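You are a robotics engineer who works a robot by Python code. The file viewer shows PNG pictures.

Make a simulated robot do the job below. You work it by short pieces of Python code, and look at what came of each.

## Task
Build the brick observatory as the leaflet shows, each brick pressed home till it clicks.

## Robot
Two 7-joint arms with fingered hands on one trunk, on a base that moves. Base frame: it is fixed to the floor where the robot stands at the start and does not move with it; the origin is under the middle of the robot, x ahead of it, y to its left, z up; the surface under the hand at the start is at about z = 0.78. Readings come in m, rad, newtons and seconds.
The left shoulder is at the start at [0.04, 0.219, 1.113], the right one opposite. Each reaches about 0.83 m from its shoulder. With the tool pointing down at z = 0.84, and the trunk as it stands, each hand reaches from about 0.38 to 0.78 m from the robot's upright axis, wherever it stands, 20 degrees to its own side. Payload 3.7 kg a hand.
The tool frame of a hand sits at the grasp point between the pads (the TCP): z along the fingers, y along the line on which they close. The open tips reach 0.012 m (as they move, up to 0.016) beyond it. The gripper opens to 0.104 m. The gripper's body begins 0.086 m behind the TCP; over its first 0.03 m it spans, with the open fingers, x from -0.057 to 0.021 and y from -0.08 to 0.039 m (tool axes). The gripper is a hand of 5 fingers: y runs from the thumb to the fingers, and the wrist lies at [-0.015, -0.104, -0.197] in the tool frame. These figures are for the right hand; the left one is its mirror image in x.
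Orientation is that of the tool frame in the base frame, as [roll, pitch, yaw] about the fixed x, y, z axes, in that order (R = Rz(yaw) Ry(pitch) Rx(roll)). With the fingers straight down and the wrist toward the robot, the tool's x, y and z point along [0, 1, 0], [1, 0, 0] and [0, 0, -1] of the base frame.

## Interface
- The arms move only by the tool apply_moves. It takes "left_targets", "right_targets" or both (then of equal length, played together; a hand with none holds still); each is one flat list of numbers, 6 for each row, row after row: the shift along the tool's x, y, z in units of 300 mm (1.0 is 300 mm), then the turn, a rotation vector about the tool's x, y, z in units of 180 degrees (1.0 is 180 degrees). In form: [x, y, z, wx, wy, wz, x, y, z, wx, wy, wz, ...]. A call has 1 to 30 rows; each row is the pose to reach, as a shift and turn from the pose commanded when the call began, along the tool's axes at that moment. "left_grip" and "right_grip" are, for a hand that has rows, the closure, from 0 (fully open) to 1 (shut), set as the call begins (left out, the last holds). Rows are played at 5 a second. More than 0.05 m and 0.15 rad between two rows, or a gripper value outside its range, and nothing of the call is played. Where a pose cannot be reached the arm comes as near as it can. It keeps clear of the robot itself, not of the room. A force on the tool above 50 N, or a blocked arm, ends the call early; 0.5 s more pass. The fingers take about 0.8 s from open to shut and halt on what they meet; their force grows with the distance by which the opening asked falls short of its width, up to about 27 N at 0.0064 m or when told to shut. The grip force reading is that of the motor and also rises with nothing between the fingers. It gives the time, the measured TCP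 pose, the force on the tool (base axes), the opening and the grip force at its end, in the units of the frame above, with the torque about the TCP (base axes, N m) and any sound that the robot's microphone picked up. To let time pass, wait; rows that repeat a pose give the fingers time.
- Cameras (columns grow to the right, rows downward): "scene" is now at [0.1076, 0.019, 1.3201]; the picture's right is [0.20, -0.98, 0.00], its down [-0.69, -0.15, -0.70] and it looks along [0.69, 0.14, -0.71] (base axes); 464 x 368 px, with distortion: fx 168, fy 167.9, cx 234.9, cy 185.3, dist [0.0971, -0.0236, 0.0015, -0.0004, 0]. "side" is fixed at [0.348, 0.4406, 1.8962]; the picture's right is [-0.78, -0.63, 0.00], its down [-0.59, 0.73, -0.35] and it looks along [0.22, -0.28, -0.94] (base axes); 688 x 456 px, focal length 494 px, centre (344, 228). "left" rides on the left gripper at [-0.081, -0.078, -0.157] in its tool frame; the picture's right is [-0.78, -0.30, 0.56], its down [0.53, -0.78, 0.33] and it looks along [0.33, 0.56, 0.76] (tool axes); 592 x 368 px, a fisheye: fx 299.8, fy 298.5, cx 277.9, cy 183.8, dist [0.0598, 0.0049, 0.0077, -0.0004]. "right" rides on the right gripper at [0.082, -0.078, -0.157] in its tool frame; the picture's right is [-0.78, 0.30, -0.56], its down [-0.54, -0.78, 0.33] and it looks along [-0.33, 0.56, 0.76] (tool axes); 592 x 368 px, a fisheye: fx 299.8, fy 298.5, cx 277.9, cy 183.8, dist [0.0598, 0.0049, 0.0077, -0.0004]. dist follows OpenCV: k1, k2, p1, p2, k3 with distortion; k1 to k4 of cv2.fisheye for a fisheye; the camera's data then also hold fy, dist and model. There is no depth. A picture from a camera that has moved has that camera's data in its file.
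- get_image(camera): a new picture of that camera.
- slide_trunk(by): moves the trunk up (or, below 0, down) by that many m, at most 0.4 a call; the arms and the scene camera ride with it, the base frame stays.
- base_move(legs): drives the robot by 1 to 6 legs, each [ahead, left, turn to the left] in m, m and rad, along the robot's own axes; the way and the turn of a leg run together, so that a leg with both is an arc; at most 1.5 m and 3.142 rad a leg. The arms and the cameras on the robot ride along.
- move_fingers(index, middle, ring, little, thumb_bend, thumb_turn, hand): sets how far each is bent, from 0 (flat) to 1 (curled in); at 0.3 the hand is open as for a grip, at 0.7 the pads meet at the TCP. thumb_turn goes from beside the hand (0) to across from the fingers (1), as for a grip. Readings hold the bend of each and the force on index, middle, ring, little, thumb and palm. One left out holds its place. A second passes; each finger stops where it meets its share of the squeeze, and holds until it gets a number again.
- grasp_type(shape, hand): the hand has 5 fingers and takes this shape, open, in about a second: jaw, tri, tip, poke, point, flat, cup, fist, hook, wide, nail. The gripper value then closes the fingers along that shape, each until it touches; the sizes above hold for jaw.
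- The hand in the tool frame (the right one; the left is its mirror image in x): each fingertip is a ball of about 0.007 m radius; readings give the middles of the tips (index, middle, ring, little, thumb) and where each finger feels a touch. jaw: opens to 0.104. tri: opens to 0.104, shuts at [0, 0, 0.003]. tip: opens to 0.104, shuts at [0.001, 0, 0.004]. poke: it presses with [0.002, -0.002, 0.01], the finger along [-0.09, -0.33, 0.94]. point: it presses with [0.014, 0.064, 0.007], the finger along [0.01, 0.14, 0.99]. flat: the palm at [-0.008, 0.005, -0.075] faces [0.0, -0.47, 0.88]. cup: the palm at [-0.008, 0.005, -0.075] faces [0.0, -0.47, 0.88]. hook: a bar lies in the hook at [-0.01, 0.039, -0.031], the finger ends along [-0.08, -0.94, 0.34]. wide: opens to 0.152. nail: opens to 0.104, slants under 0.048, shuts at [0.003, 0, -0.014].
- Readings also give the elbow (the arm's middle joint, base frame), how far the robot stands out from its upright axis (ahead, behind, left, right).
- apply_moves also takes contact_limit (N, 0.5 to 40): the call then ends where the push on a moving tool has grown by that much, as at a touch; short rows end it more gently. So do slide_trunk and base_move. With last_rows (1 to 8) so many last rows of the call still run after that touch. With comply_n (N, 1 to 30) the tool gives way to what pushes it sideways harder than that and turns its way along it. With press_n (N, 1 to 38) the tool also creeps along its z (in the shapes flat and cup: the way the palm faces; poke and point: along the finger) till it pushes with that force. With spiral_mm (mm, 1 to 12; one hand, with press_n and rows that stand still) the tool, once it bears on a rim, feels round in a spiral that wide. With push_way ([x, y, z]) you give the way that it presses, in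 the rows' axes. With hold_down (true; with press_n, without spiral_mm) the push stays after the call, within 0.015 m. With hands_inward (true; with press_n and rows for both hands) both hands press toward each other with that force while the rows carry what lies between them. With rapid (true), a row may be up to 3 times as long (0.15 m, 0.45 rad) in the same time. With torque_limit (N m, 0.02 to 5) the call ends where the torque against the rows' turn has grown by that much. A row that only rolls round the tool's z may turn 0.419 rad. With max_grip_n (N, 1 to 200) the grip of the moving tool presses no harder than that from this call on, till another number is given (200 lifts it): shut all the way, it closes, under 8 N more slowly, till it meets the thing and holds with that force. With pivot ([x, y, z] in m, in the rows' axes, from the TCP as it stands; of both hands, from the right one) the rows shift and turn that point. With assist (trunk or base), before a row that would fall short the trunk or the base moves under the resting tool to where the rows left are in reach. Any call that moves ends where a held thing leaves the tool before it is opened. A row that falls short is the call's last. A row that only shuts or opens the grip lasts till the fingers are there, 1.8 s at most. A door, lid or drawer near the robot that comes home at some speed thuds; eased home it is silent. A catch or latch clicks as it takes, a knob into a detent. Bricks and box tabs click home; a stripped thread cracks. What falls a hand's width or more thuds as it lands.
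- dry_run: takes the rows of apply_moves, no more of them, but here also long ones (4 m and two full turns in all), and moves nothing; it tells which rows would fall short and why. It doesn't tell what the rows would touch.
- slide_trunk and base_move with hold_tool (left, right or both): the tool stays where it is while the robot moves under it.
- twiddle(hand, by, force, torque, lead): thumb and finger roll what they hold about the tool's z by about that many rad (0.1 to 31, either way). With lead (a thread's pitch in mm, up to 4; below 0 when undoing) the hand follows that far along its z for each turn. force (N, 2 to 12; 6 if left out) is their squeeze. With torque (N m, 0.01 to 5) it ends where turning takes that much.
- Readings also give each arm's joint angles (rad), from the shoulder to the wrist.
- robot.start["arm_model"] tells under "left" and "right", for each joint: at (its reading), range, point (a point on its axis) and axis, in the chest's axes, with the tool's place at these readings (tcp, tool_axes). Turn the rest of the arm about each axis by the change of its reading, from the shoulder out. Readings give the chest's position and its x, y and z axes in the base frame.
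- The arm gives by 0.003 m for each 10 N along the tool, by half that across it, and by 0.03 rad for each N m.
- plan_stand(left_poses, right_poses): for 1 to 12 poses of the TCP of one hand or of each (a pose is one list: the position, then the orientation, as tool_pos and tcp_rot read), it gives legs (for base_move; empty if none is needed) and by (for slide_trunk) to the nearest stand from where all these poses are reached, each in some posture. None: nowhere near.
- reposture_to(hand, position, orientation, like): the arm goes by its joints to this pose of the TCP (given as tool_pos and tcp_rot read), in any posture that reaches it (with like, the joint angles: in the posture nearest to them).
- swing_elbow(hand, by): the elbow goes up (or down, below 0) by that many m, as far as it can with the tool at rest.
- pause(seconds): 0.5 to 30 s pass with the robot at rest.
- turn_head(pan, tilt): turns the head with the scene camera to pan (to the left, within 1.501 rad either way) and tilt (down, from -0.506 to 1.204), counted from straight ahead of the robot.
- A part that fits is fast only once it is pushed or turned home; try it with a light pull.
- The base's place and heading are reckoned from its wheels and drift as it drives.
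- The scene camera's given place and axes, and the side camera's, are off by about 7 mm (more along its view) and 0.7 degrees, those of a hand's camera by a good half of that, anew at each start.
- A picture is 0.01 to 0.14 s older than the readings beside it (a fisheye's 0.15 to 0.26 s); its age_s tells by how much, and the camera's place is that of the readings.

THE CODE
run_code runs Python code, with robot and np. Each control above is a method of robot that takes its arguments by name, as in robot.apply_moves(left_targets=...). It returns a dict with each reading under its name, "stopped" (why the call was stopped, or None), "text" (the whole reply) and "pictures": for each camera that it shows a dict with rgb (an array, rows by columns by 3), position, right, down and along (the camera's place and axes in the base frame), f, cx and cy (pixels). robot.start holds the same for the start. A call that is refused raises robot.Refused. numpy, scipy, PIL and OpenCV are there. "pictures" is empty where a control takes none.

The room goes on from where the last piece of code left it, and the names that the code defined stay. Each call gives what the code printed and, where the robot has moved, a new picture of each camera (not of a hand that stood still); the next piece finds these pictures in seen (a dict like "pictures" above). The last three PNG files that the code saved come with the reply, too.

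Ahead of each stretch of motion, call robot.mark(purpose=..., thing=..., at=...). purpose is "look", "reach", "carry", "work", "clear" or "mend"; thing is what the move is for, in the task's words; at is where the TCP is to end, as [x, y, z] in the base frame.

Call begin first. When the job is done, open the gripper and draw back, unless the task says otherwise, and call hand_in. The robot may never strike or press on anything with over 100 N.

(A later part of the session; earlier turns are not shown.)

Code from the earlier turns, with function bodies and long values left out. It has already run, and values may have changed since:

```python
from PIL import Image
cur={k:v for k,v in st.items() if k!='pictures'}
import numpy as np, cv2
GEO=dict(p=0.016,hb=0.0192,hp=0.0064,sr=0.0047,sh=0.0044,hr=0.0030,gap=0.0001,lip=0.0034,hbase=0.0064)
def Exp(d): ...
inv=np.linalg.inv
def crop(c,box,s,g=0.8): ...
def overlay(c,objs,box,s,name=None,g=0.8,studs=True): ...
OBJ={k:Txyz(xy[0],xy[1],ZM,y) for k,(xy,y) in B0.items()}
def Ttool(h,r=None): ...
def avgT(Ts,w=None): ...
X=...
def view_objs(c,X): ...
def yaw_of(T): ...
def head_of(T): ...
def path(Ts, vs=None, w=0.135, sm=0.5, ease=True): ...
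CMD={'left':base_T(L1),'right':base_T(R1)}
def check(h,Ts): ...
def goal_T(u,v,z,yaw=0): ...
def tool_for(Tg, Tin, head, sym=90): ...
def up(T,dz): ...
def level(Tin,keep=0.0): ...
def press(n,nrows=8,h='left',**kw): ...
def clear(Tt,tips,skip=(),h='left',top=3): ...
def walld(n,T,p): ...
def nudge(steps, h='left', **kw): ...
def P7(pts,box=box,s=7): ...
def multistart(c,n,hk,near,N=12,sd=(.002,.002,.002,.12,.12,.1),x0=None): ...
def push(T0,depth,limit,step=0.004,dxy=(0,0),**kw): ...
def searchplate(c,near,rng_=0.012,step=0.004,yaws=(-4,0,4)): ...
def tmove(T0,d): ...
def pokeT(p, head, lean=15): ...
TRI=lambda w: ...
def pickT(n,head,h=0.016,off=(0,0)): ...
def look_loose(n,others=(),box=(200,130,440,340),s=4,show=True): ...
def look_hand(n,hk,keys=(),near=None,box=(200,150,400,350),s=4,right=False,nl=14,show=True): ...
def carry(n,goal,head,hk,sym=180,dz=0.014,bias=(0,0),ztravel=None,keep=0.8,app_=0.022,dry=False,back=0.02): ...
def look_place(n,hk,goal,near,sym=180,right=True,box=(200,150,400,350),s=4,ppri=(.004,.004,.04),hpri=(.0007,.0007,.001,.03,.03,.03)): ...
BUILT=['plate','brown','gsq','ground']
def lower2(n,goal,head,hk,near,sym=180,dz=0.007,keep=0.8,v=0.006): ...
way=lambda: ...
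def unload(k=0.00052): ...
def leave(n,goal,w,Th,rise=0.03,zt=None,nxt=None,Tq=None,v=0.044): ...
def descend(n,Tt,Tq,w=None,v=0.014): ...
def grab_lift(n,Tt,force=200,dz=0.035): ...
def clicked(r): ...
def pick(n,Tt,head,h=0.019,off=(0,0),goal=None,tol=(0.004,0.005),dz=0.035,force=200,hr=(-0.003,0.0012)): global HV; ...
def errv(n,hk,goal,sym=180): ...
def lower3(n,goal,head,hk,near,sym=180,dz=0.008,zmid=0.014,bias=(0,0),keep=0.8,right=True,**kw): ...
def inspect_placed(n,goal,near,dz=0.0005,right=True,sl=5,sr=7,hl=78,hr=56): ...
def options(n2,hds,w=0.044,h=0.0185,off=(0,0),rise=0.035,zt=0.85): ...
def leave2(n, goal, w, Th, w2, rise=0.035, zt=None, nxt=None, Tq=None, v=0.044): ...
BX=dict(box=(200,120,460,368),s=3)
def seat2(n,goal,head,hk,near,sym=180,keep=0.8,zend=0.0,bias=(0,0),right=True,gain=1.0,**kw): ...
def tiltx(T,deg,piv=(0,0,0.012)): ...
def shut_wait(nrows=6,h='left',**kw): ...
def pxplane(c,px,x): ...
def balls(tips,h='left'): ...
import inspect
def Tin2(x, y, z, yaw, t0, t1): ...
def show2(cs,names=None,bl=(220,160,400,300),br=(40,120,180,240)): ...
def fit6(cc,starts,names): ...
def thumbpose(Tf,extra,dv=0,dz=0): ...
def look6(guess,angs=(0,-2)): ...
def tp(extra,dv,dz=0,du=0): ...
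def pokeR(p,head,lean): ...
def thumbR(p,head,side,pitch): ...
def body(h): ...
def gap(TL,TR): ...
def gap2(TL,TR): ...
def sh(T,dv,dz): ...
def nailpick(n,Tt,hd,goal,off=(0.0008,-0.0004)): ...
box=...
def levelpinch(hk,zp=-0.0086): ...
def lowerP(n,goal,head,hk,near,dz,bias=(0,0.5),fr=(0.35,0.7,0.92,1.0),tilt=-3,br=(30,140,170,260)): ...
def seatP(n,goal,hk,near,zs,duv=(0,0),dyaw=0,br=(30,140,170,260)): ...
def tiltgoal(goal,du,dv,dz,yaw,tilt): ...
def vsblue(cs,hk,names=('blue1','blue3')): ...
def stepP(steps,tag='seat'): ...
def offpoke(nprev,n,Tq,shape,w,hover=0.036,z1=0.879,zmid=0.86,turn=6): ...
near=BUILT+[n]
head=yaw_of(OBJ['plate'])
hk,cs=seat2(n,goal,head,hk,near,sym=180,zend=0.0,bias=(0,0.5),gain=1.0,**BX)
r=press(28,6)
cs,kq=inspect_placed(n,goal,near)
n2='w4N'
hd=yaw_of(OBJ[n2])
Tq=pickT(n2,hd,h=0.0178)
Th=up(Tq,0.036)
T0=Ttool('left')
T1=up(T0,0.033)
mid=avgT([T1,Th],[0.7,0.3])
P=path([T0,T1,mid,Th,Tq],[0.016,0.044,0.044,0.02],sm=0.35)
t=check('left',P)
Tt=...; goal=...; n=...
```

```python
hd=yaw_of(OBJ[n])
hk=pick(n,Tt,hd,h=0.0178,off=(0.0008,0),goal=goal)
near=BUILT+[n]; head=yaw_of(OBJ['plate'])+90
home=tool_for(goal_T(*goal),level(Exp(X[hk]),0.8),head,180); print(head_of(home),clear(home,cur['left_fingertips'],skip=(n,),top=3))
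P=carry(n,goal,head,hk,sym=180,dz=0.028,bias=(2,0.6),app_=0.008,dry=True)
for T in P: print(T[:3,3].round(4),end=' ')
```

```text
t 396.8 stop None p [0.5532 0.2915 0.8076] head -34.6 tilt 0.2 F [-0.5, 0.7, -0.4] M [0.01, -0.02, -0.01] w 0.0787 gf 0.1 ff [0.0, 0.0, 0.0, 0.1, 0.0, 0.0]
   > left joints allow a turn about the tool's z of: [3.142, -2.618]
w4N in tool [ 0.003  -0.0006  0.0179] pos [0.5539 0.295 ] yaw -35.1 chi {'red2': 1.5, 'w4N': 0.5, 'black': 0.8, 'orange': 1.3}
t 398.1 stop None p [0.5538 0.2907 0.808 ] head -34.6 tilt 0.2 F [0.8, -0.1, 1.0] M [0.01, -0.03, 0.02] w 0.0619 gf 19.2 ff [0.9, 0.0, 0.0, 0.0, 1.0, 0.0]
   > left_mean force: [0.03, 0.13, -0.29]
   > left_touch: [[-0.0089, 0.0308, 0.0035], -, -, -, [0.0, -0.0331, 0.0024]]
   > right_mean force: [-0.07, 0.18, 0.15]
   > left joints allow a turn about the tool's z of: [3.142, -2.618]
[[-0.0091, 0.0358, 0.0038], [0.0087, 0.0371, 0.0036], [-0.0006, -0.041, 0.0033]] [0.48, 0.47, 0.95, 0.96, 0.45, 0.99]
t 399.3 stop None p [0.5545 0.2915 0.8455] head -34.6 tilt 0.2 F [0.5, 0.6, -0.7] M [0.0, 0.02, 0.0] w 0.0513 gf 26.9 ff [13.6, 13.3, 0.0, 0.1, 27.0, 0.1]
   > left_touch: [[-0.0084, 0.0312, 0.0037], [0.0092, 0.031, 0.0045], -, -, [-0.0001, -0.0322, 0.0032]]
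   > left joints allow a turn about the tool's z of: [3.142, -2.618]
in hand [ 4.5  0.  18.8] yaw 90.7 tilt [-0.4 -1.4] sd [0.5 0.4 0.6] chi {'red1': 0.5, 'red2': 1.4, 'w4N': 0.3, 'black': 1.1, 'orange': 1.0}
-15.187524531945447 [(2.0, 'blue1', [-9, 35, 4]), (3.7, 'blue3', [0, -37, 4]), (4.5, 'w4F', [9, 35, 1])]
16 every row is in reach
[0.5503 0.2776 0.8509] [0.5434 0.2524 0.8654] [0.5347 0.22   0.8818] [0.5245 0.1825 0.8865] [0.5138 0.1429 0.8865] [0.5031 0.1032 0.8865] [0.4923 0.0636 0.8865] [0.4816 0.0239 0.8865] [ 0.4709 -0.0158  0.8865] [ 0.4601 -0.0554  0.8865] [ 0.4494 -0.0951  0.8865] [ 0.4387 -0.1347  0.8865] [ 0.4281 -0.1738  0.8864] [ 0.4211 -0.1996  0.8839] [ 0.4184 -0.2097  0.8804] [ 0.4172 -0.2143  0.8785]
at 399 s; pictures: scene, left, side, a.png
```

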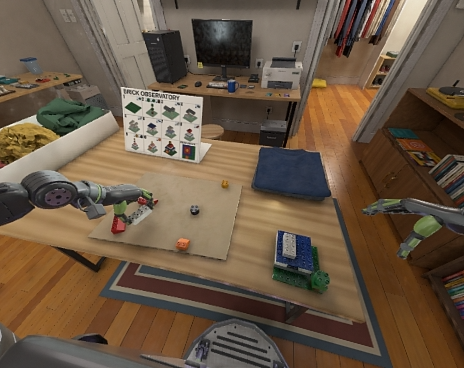

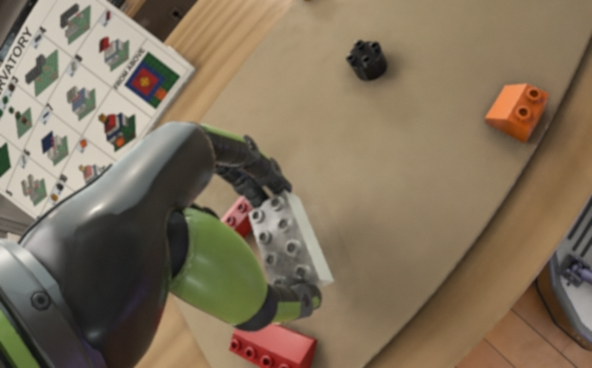

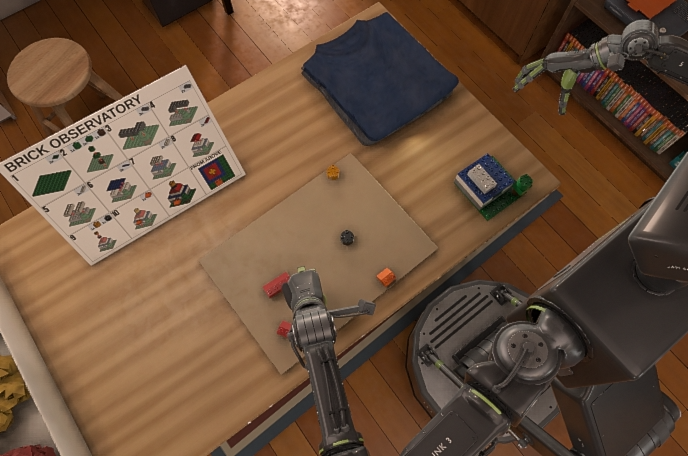

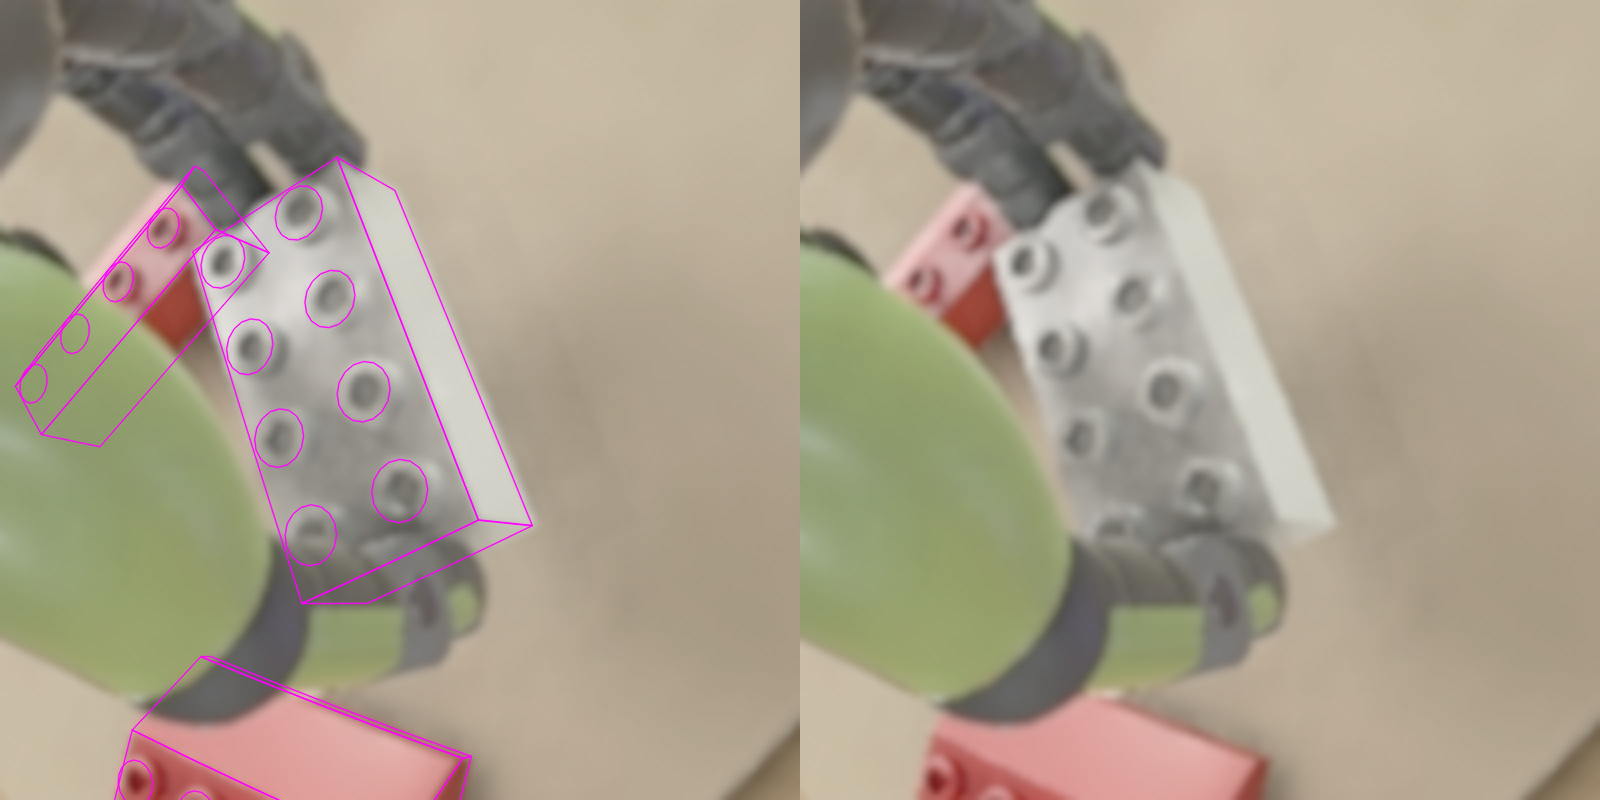

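```python
carry(n,goal,head,hk,sym=180,dz=0.027,bias=(2,0.6),app_=0.008)
hk,cs=look_place(n,hk,goal,near,hpri=(.001,.001,.002,.05,.05,.03),**BX); show2(cs,names=(n,'w4F'),bl=(220,170,400,310),br=(30,110,170,230))
```

```text
16 every row is in reach
t 403.5 stop None p [ 0.4171 -0.2148  0.878 ] head -15.4 tilt 1.2 F [1.1, -0.7, 0.4] M [-0.01, 0.01, 0.03] w 0.0512 gf 27.2 ff [13.4, 13.2, 0.0, 0.0, 26.6, 0.1]
   > left_touch: [[-0.0091, 0.0313, 0.0038], [0.0083, 0.0312, 0.0043], -, -, [0.0003, -0.0323, 0.0024]]
   > left joints allow a turn about the tool's z of: [3.491, -1.047]
in hand [ 3.9  0.5 19.9] yaw 91.0 tilt [ 1.3 -1.7] sd [0.2 0.3 0.4] [ 0.4027 -0.201  -1.8488] | du 2.1 dv -5.9 dz 25.4 mm, yaw -0.5, tilt (-0.7 2.0) chi {'greyFL': 0.6, 'w6F': 0.5, 'greyM': 0.7, 'gsq': 0.7, 'w4N': 0.5, 'w6N': 0.7, 'blue1': 0.9, 'blue2': 0.6, 'blue3': 0.7, 'ground': 0.6, 'greyR': 0.4, 'plate': 0.7}
at 404 s; pictures: scene, left, side, a.png
```

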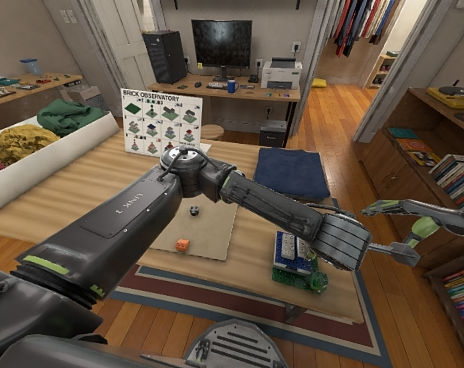

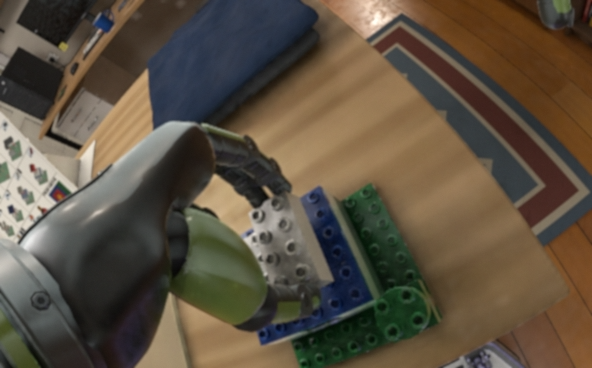

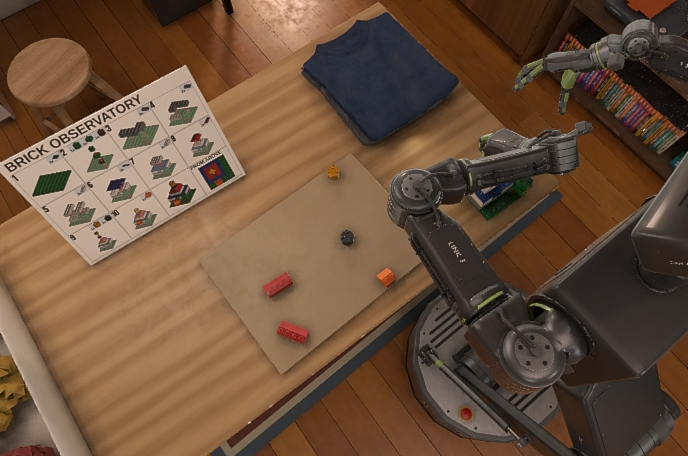

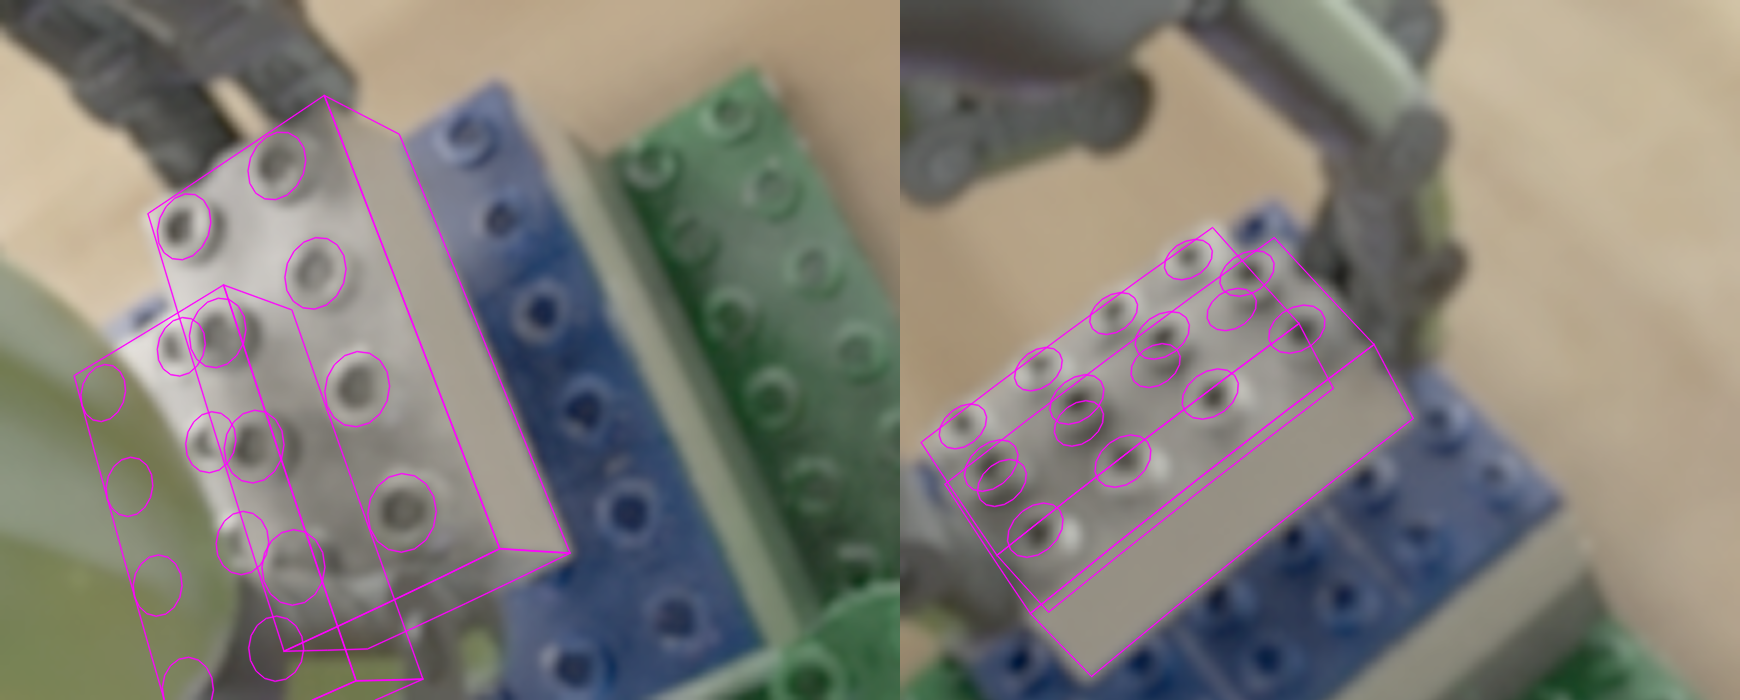

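```python
head=yaw_of(OBJ['plate'])+90
hk,cs=lower3(n,goal,head,hk,near,sym=180,dz=0.008,zmid=0.016,bias=(1.6,0.5),**BX); print(errv(n,hk,goal))
show2(cs,bl=(220,170,400,310),br=(30,110,170,230))
```

```text
t 404.6 stop None p [ 0.4158 -0.2083  0.8621] head -15.0 tilt 2.0 F [0.6, 0.2, 0.1] M [0.03, 0.0, -0.02] w 0.0512 gf 26.8 ff [13.5, 13.1, 0.1, 0.0, 26.6, 0.0]
   > left_touch: [[-0.0083, 0.0303, 0.0044], [0.0089, 0.0311, 0.0037], -, -, [-0.0001, -0.032, 0.0033]]
   > left joints allow a turn about the tool's z of: [3.491, -1.047]
in hand [ 3.7  0.1 19.1] yaw 91.0 tilt [ 1.6 -1.7] sd [0.2 0.2 0.3] [ 0.4024 -0.2017 -1.8454] | du -2.0 dv 0.7 dz 12.0 mm, yaw -0.3, tilt (-0.0 0.4) chi {'greyFL': 0.6, 'w6F': 0.1, 'greyM': 0.5, 'gsq': 0.6, 'w4N': 0.6, 'w6N': 1.0, 'blue1': 0.5, 'blue2': 0.5, 'blue3': 0.8, 'w4F': 0.6, 'ground': 0.6, 'greyR': 0.5, 'plate': 0.9}
(array([-2.0257,  0.6677, 12.0497]), -0.31551680466915855, array([-0.0292,  0.3967]))
at 405 s; pictures: scene, left, side, a.png
```

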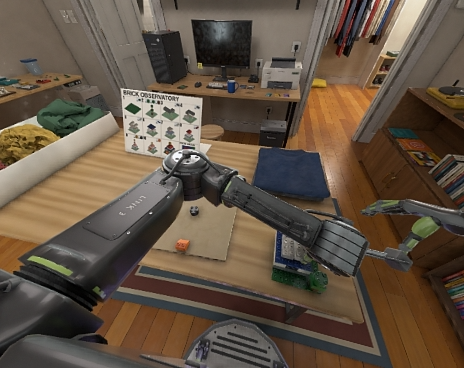

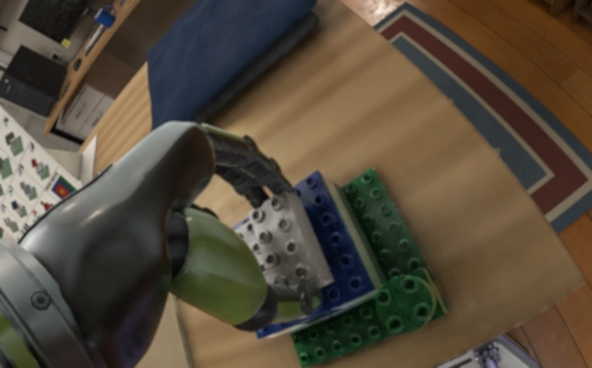

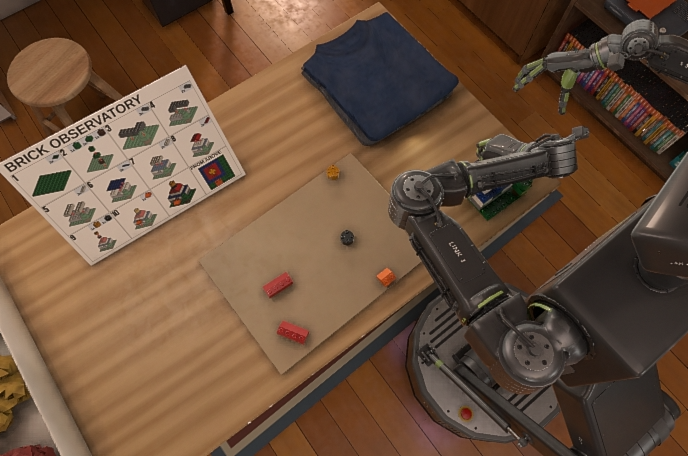

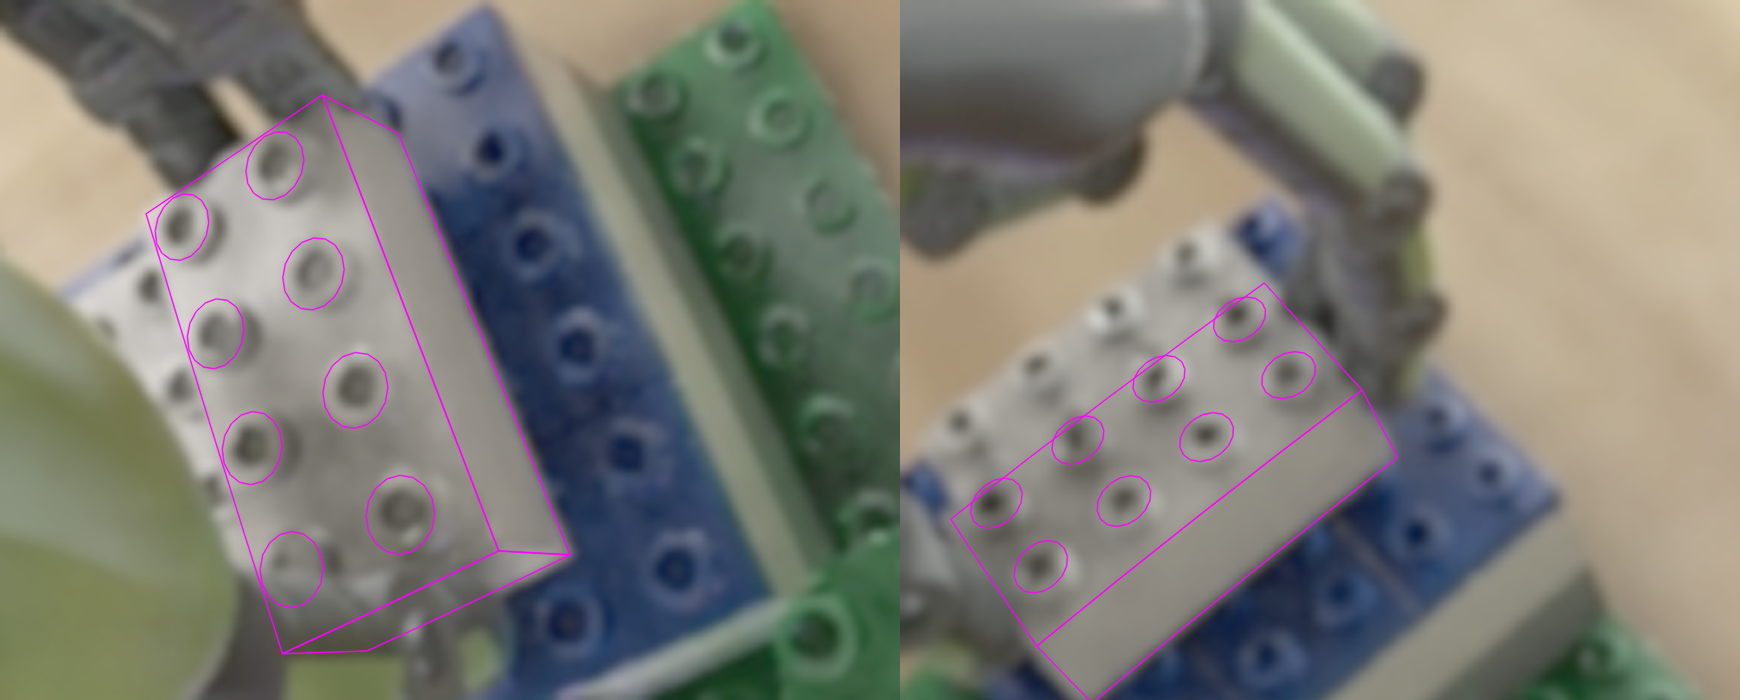

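```python
r=stepP([(0.5,1.8,-1.2,0.1),(0.5,2.4,-3.2,0.1),(0.5,2.4,-5.0,0.1)],tag='lower')
hk,cs=look_place(n,hk,goal,near,ppri=(.001,.001,.01),hpri=(.0004,.0004,.0005,.015,.015,.015),**BX)
show2(cs,bl=(220,170,400,310),br=(30,120,170,240))
```

```text
t 405.5 stop None p [ 0.4175 -0.2101  0.8569] head -15.0 tilt 2.0 F [0.1, 0.0, 0.3] M [0.01, 0.02, 0.03] w 0.0512 gf 26.8 ff [13.5, 13.1, 0.0, 0.1, 26.5, 0.0]
   > left_touch: [[-0.0094, 0.031, 0.0038], [0.0092, 0.0309, 0.0045], -, -, [-0.0002, -0.0322, 0.0027]]
   > left joints allow a turn about the tool's z of: [3.491, -1.047]
in hand [ 3.5 -0.1 18.7] yaw 90.8 tilt [ 1.3 -1.7] sd [0.2 0.2 0.3] [ 0.4029 -0.2017 -1.8445] | du -0.6 dv -0.9 dz 7.4 mm, yaw -0.1, tilt (0.0 0.1) chi {'greyFL': 0.7, 'w6F': 0.7, 'greyM': 0.3, 'gsq': 0.9, 'w4N': 0.5, 'w6N': 1.2, 'blue1': 0.7, 'blue2': 0.4, 'blue3': 0.5, 'ground': 0.6, 'greyR': 0.5, 'plate': 0.8, 'w4F': 0.7}
at 406 s; pictures: scene, left, side, a.png
```

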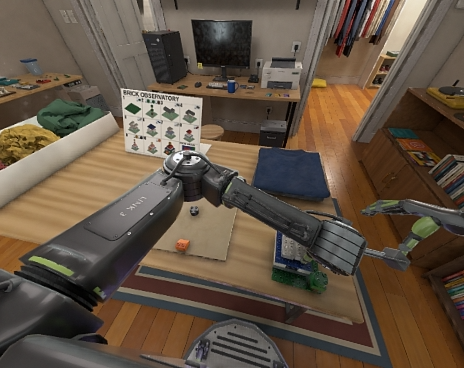

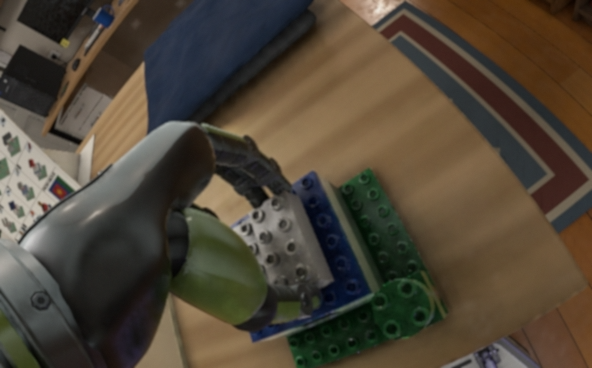

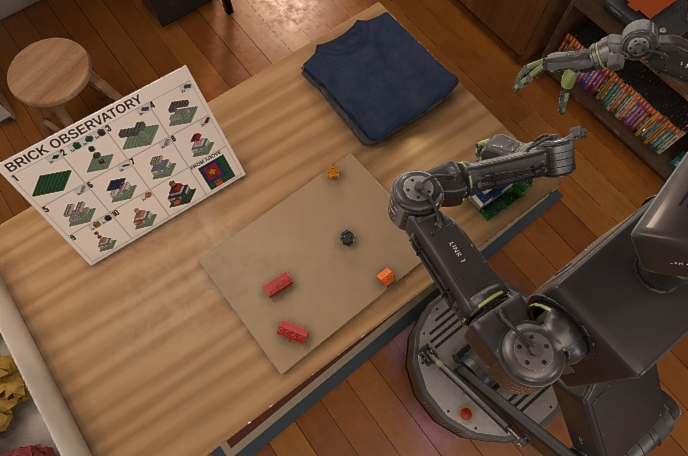

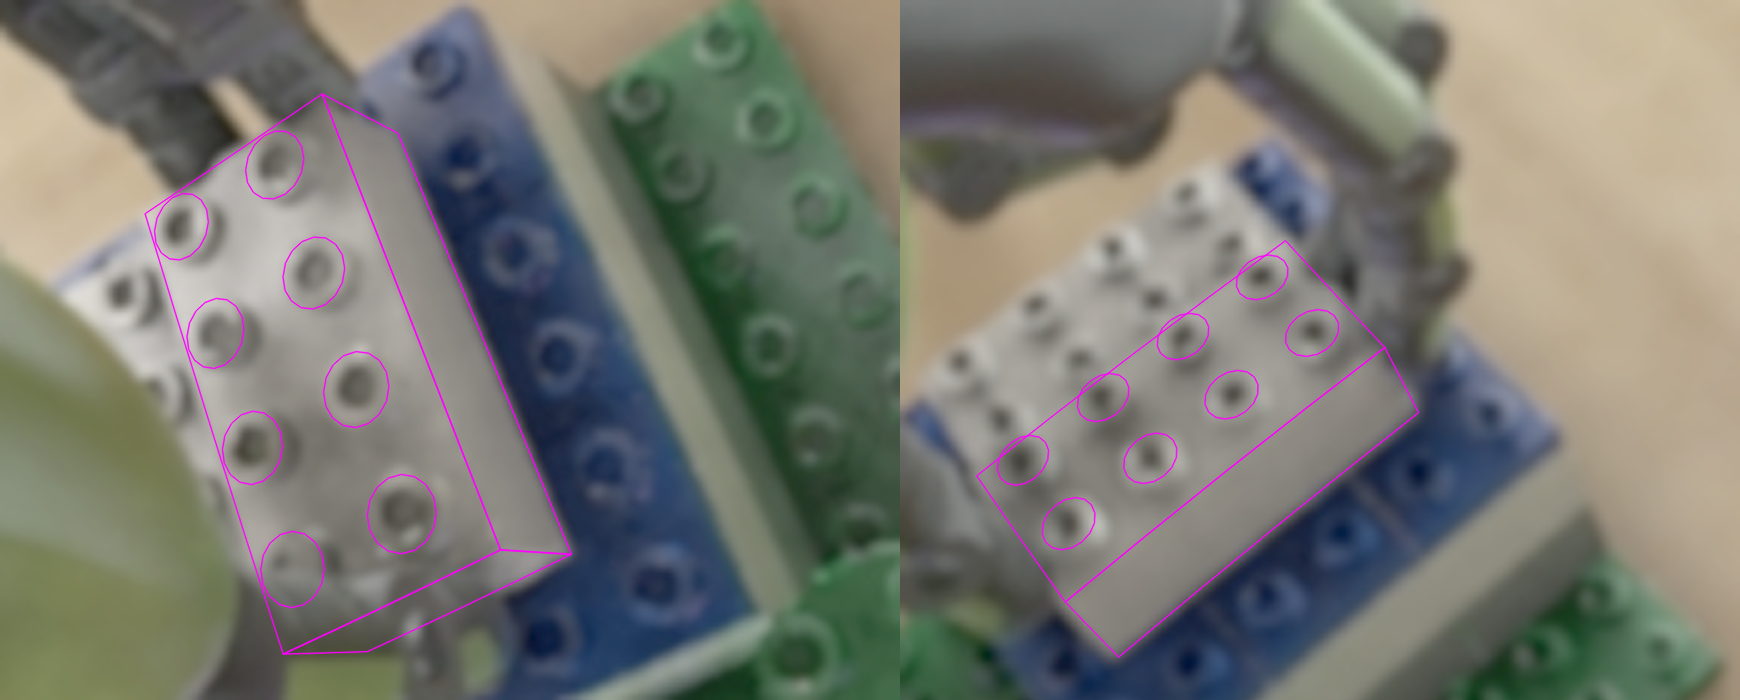

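```python
hk,cs=seat2(n,goal,head,hk,near,sym=180,zend=0.0,bias=(0.0,0.3),gain=1.0,keep=1.0,**BX)
show2(cs,bl=(220,170,400,310),br=(30,120,170,240))
```

```text
t 407.0 stop None p [ 0.4184 -0.2101  0.8538] head -14.8 tilt 1.9 F [-1.1, -1.5, 6.1] M [-0.02, -0.02, -0.03] w 0.0511 gf 27.1 ff [12.7, 13.0, 0.2, 0.0, 27.1, 0.0]
   > left_touch: [[-0.0097, 0.0315, 0.0042], [0.0088, 0.0309, 0.004], -, -, [0.0, -0.0317, 0.0037]]
   > left joints allow a turn about the tool's z of: [3.491, -1.047]
in hand [ 3.7 -0.2 18.6] yaw 91.0 tilt [ 1.3 -1.4] sd [0.2 0.2 0.3] [ 0.4028 -0.2015 -1.841 ] | du 1.0 dv 0.2 dz 2.6 mm, yaw -0.4, tilt (-0.1 0.1) chi {'greyFL': 0.3, 'w6F': 0.7, 'greyM': 0.6, 'gsq': 0.9, 'w4N': 0.3, 'w6N': 0.6, 'blue1': 0.7, 'blue2': 0.9, 'blue3': 0.4, 'ground': 0.6, 'greyR': 0.4, 'plate': 0.5, 'w4F': 0.6}
raw dz 3.6
at 407 s; pictures: scene, left, side, a.png
```

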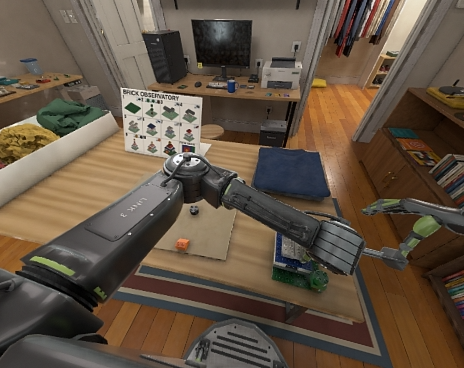

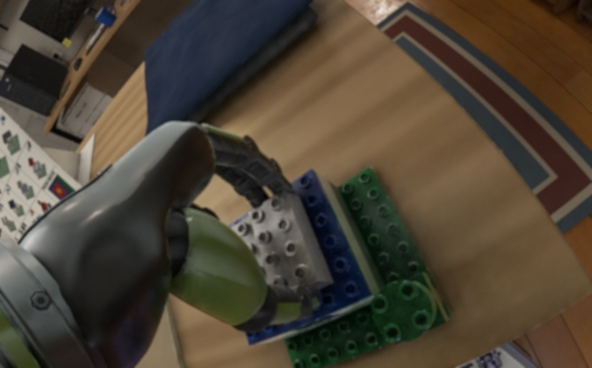

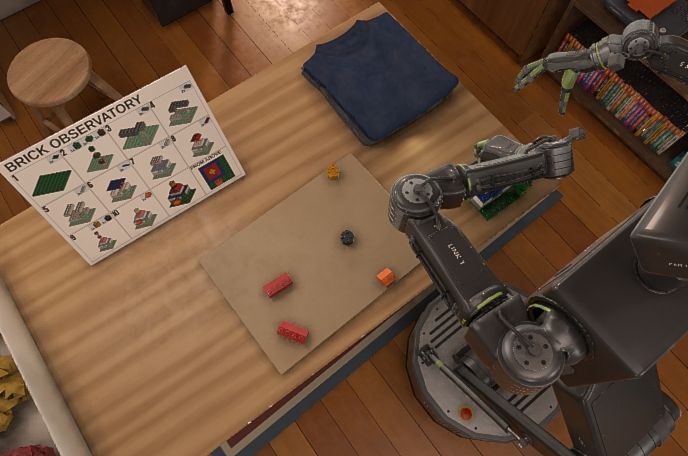

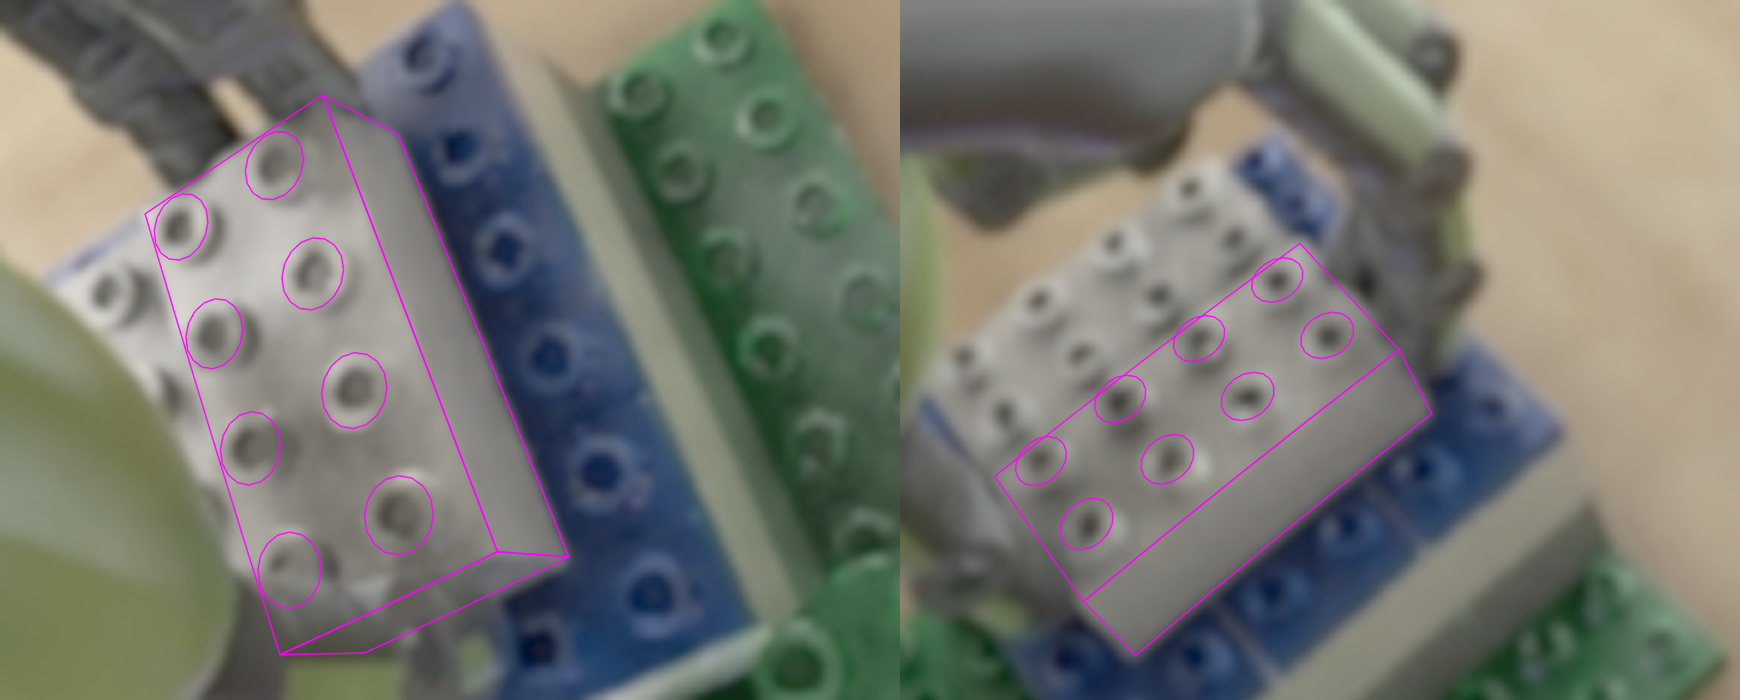

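```python
r=press(29,7); print(clicked(r))
cs,kq=inspect_placed(n,goal,near)
```

```text
t 408.5 stop None p [ 0.4185 -0.2114  0.847 ] head -14.5 tilt 1.2 F [-1.3, 3.6, 26.9] M [-0.02, -0.11, 0.01] w 0.0514 gf 27.1 ff [14.8, 12.9, 0.0, 0.0, 28.1, 0.0]
   > left_mean force: [-1.73, 0.95, 21.26]
   > left_touch: [[-0.0089, 0.0317, 0.0052], [0.0086, 0.0296, 0.0035], -, -, [0.001, -0.033, 0.0029]]
   > right_mean force: [-0.2, 0.27, 0.12]
   > left joints allow a turn about the tool's z of: [3.491, -1.047]
   > heard: click
True
w4N du 0.3 dv -0.2 dz -0.1 mm tilt (-0.5 -0.5) yaw -0.4 sd [0.5 0.5 0.4 0.6 0.5 0.3] [ 0.403  -0.203  -1.8397]
at 409 s; pictures: scene, left, side, b.png
```

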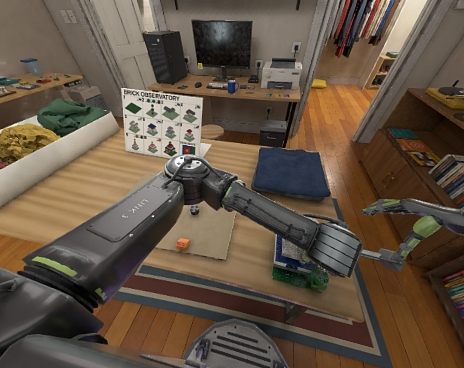

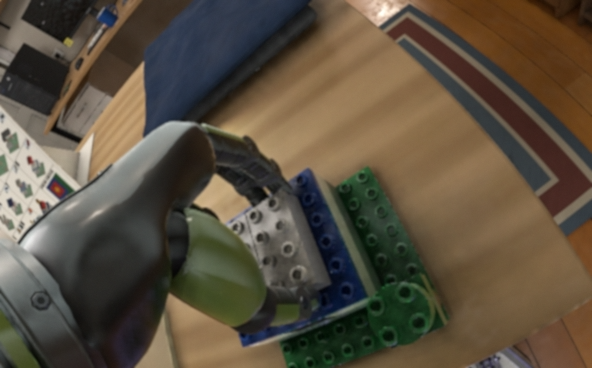

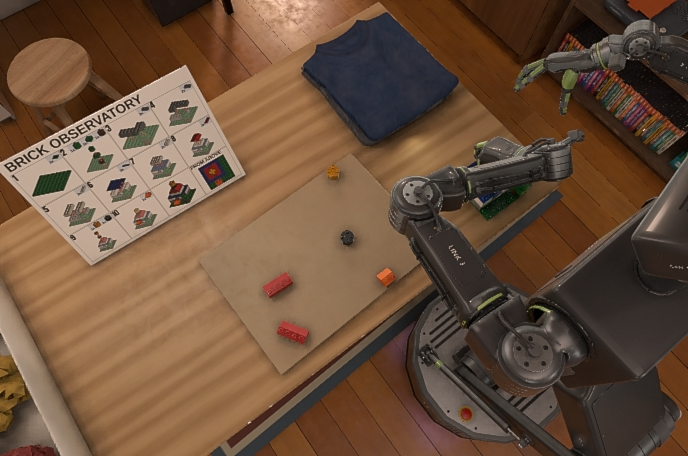

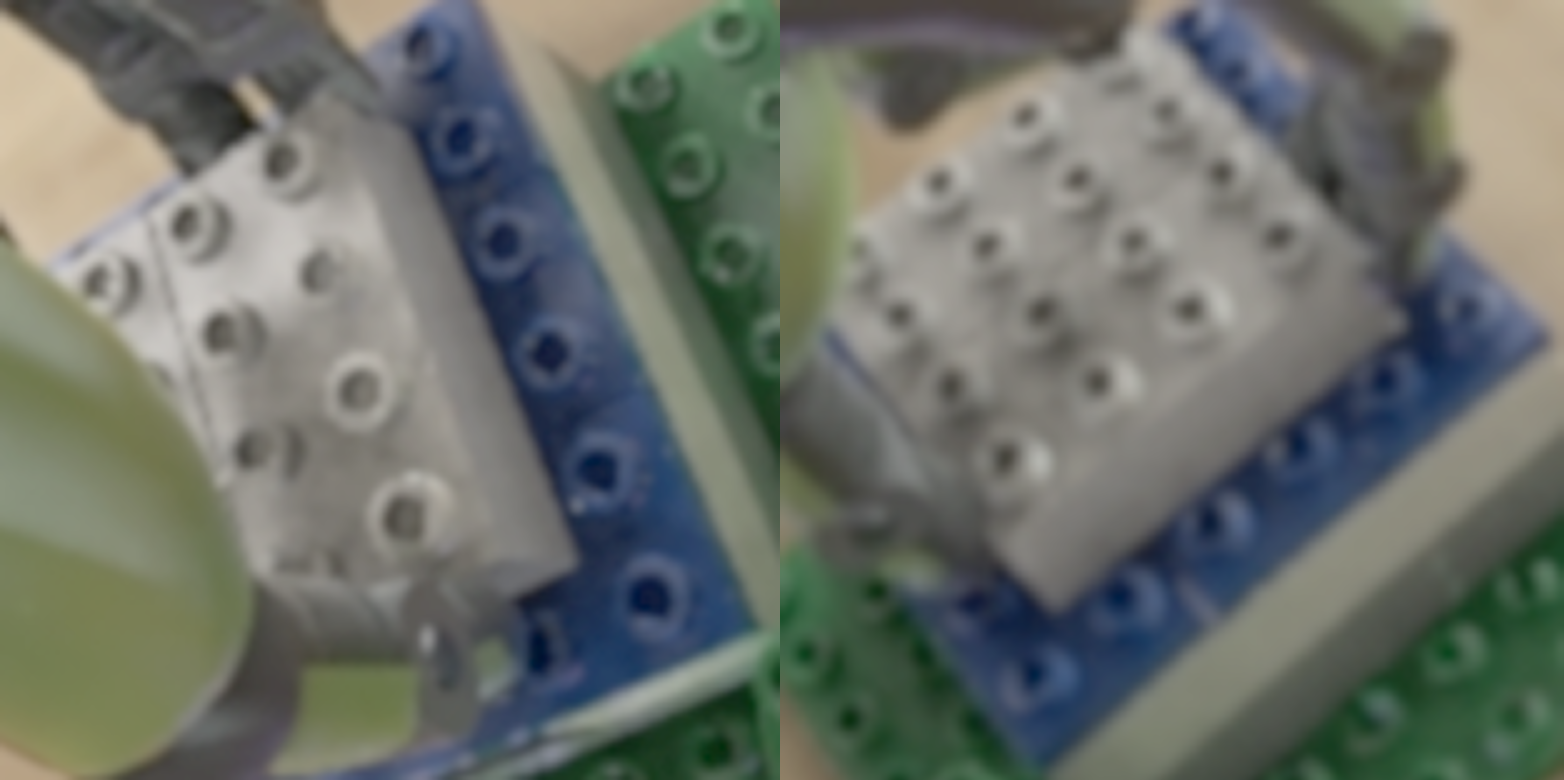

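```python
n2='red1'; hd=yaw_of(OBJ[n2])-180; Tq=pickT(n2,hd,h=0.0145,off=(0.0035,0)); Th=up(Tq,0.038)
print(inv(Tq)@OBJ[n2])
T0=Ttool('left'); CMD['left']=T0; T1=up(T0,0.033); mid=avgT([T1,Th],[0.7,0.3]); mid[2,3]=0.88
P=path([T0,T1,mid,Th,Tq],[0.016,0.044,0.044,0.02],sm=0.35); t=check('left',P); print(len(P),t,clear(Tq,TRI(0.078),skip=(n2,)))
if t.startswith('every'):
    unload(); leave(n,goal,0.078,Th,rise=0.033,zt=0.88,nxt=n2,Tq=Tq)
    n=n2; goal=(2,5,0.064,-90); c,Tt=look_loose(n)
```

```text
[[ 0.     -1.      0.      0.0035]
 [-1.     -0.      0.     -0.    ]
 [ 0.      0.     -1.      0.0145]
 [ 0.      0.      0.      1.    ]]
19 every row is in reach [(63.9, 'red2', [0, -46, -10])]
t 410.3 stop None p [ 0.4175 -0.2102  0.8493] head -14.6 tilt 1.6 F [2.0, 1.6, 2.0] M [-0.03, -0.21, 0.01] w 0.0508 gf 26.7 ff [13.0, 12.7, 0.1, 0.1, 25.4, 0.0]
   > left_touch: [[-0.0096, 0.03, 0.0041], [0.0077, 0.0311, 0.0039], -, -, [0.0002, -0.034, 0.003]]
   > left joints allow a turn about the tool's z of: [3.491, -1.047]
18 every row is in reach
t 416.1 stop None p [0.6465 0.3158 0.844 ] head -106.3 tilt 0.5 F [0.0, 0.2, -0.6] M [-0.03, -0.01, 0.0] w 0.0802 gf 0.0 ff [0.0, 0.0, 0.0, 0.0, 0.1, 0.0]
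   > left joints allow a turn about the tool's z of: [1.396, -4.363]
red1 in tool [0.0022 0.0013 0.0543] pos [0.6467 0.3145] yaw 72.8 chi {'red1': 0.7, 'red2': 1.1, 'black': 0.9, 'orange': 1.3}
at 416 s; pictures: scene, left, side, a.png
```

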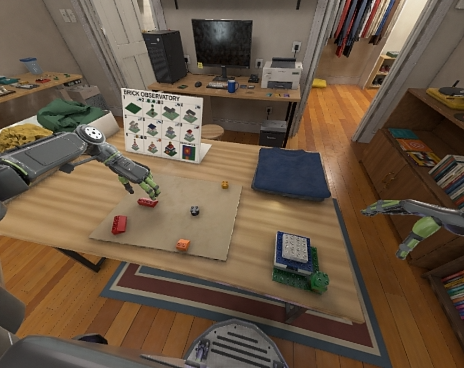

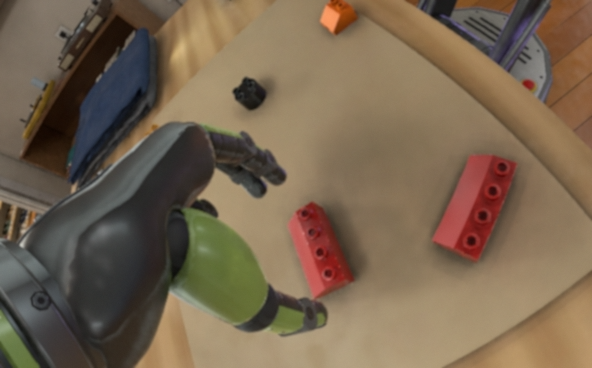

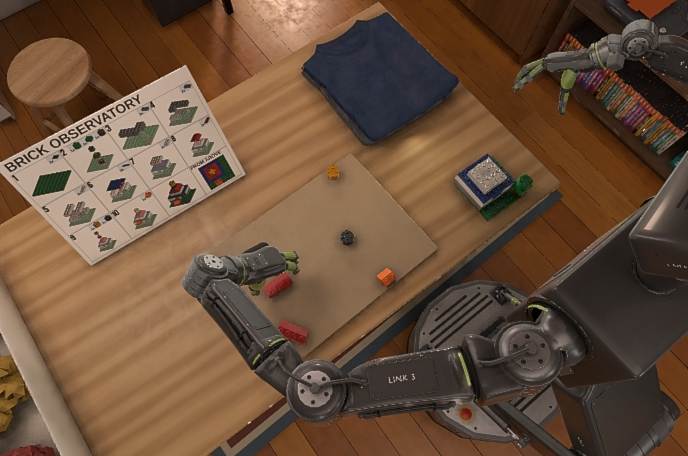

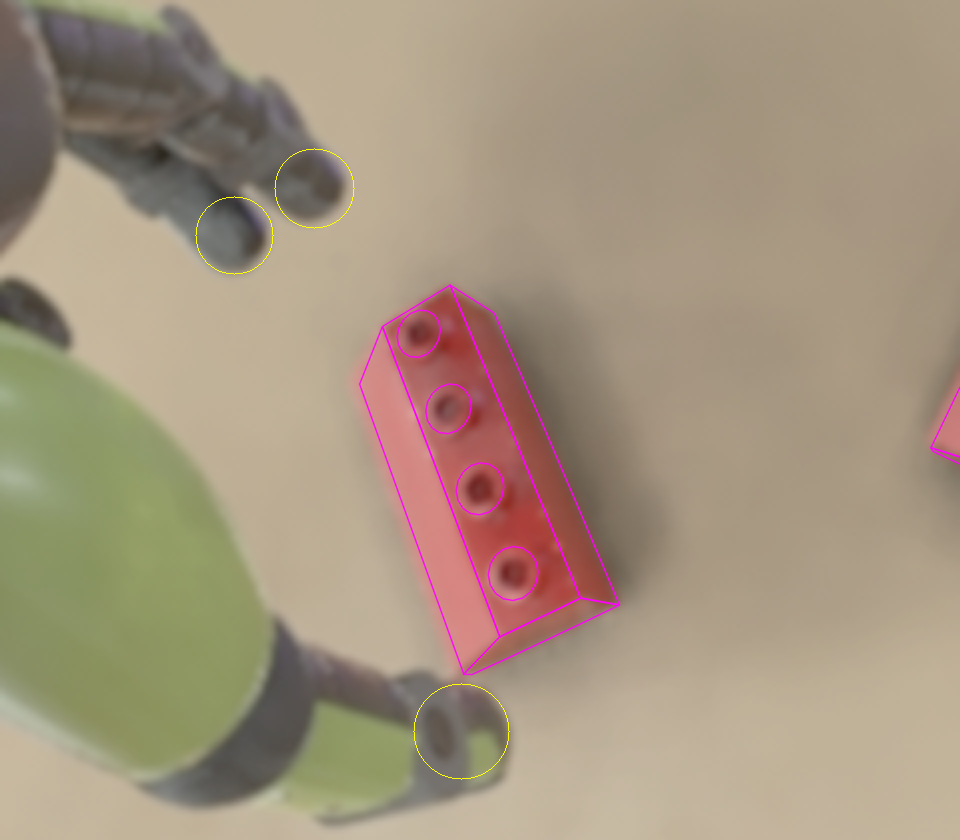

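```python
print(GEO)
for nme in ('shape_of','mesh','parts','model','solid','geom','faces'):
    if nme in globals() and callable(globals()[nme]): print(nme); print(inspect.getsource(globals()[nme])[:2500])
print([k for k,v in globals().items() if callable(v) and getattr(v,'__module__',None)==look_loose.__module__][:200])
box=(400,135,540,275); Image.fromarray(np.hstack([overlay(c,view_objs(c,X),box,6,g=0.6),crop(c,box,6,0.6)])).save('a.png')
```

```text
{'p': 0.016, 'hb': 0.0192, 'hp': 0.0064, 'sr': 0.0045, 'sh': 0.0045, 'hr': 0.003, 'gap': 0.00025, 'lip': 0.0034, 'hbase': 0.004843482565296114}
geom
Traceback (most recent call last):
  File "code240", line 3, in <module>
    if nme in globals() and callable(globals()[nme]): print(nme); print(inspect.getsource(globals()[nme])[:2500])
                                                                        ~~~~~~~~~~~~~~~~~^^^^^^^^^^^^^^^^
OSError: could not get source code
at 416 s; pictures: none, as the robot has not moved
```

```python
box=(410,135,540,275); b2=(275,190,365,310)
Image.fromarray(np.hstack([overlay(c,view_objs(c,X),box,6,g=0.6),crop(c,box,6,0.6)])).save('a.png')
Image.fromarray(np.hstack([overlay(c,view_objs(c,X),b2,8,g=0.6),crop(c,b2,8,0.6)])).save('b.png')
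```

```text
at 416 s; pictures: a.png, b.png
```

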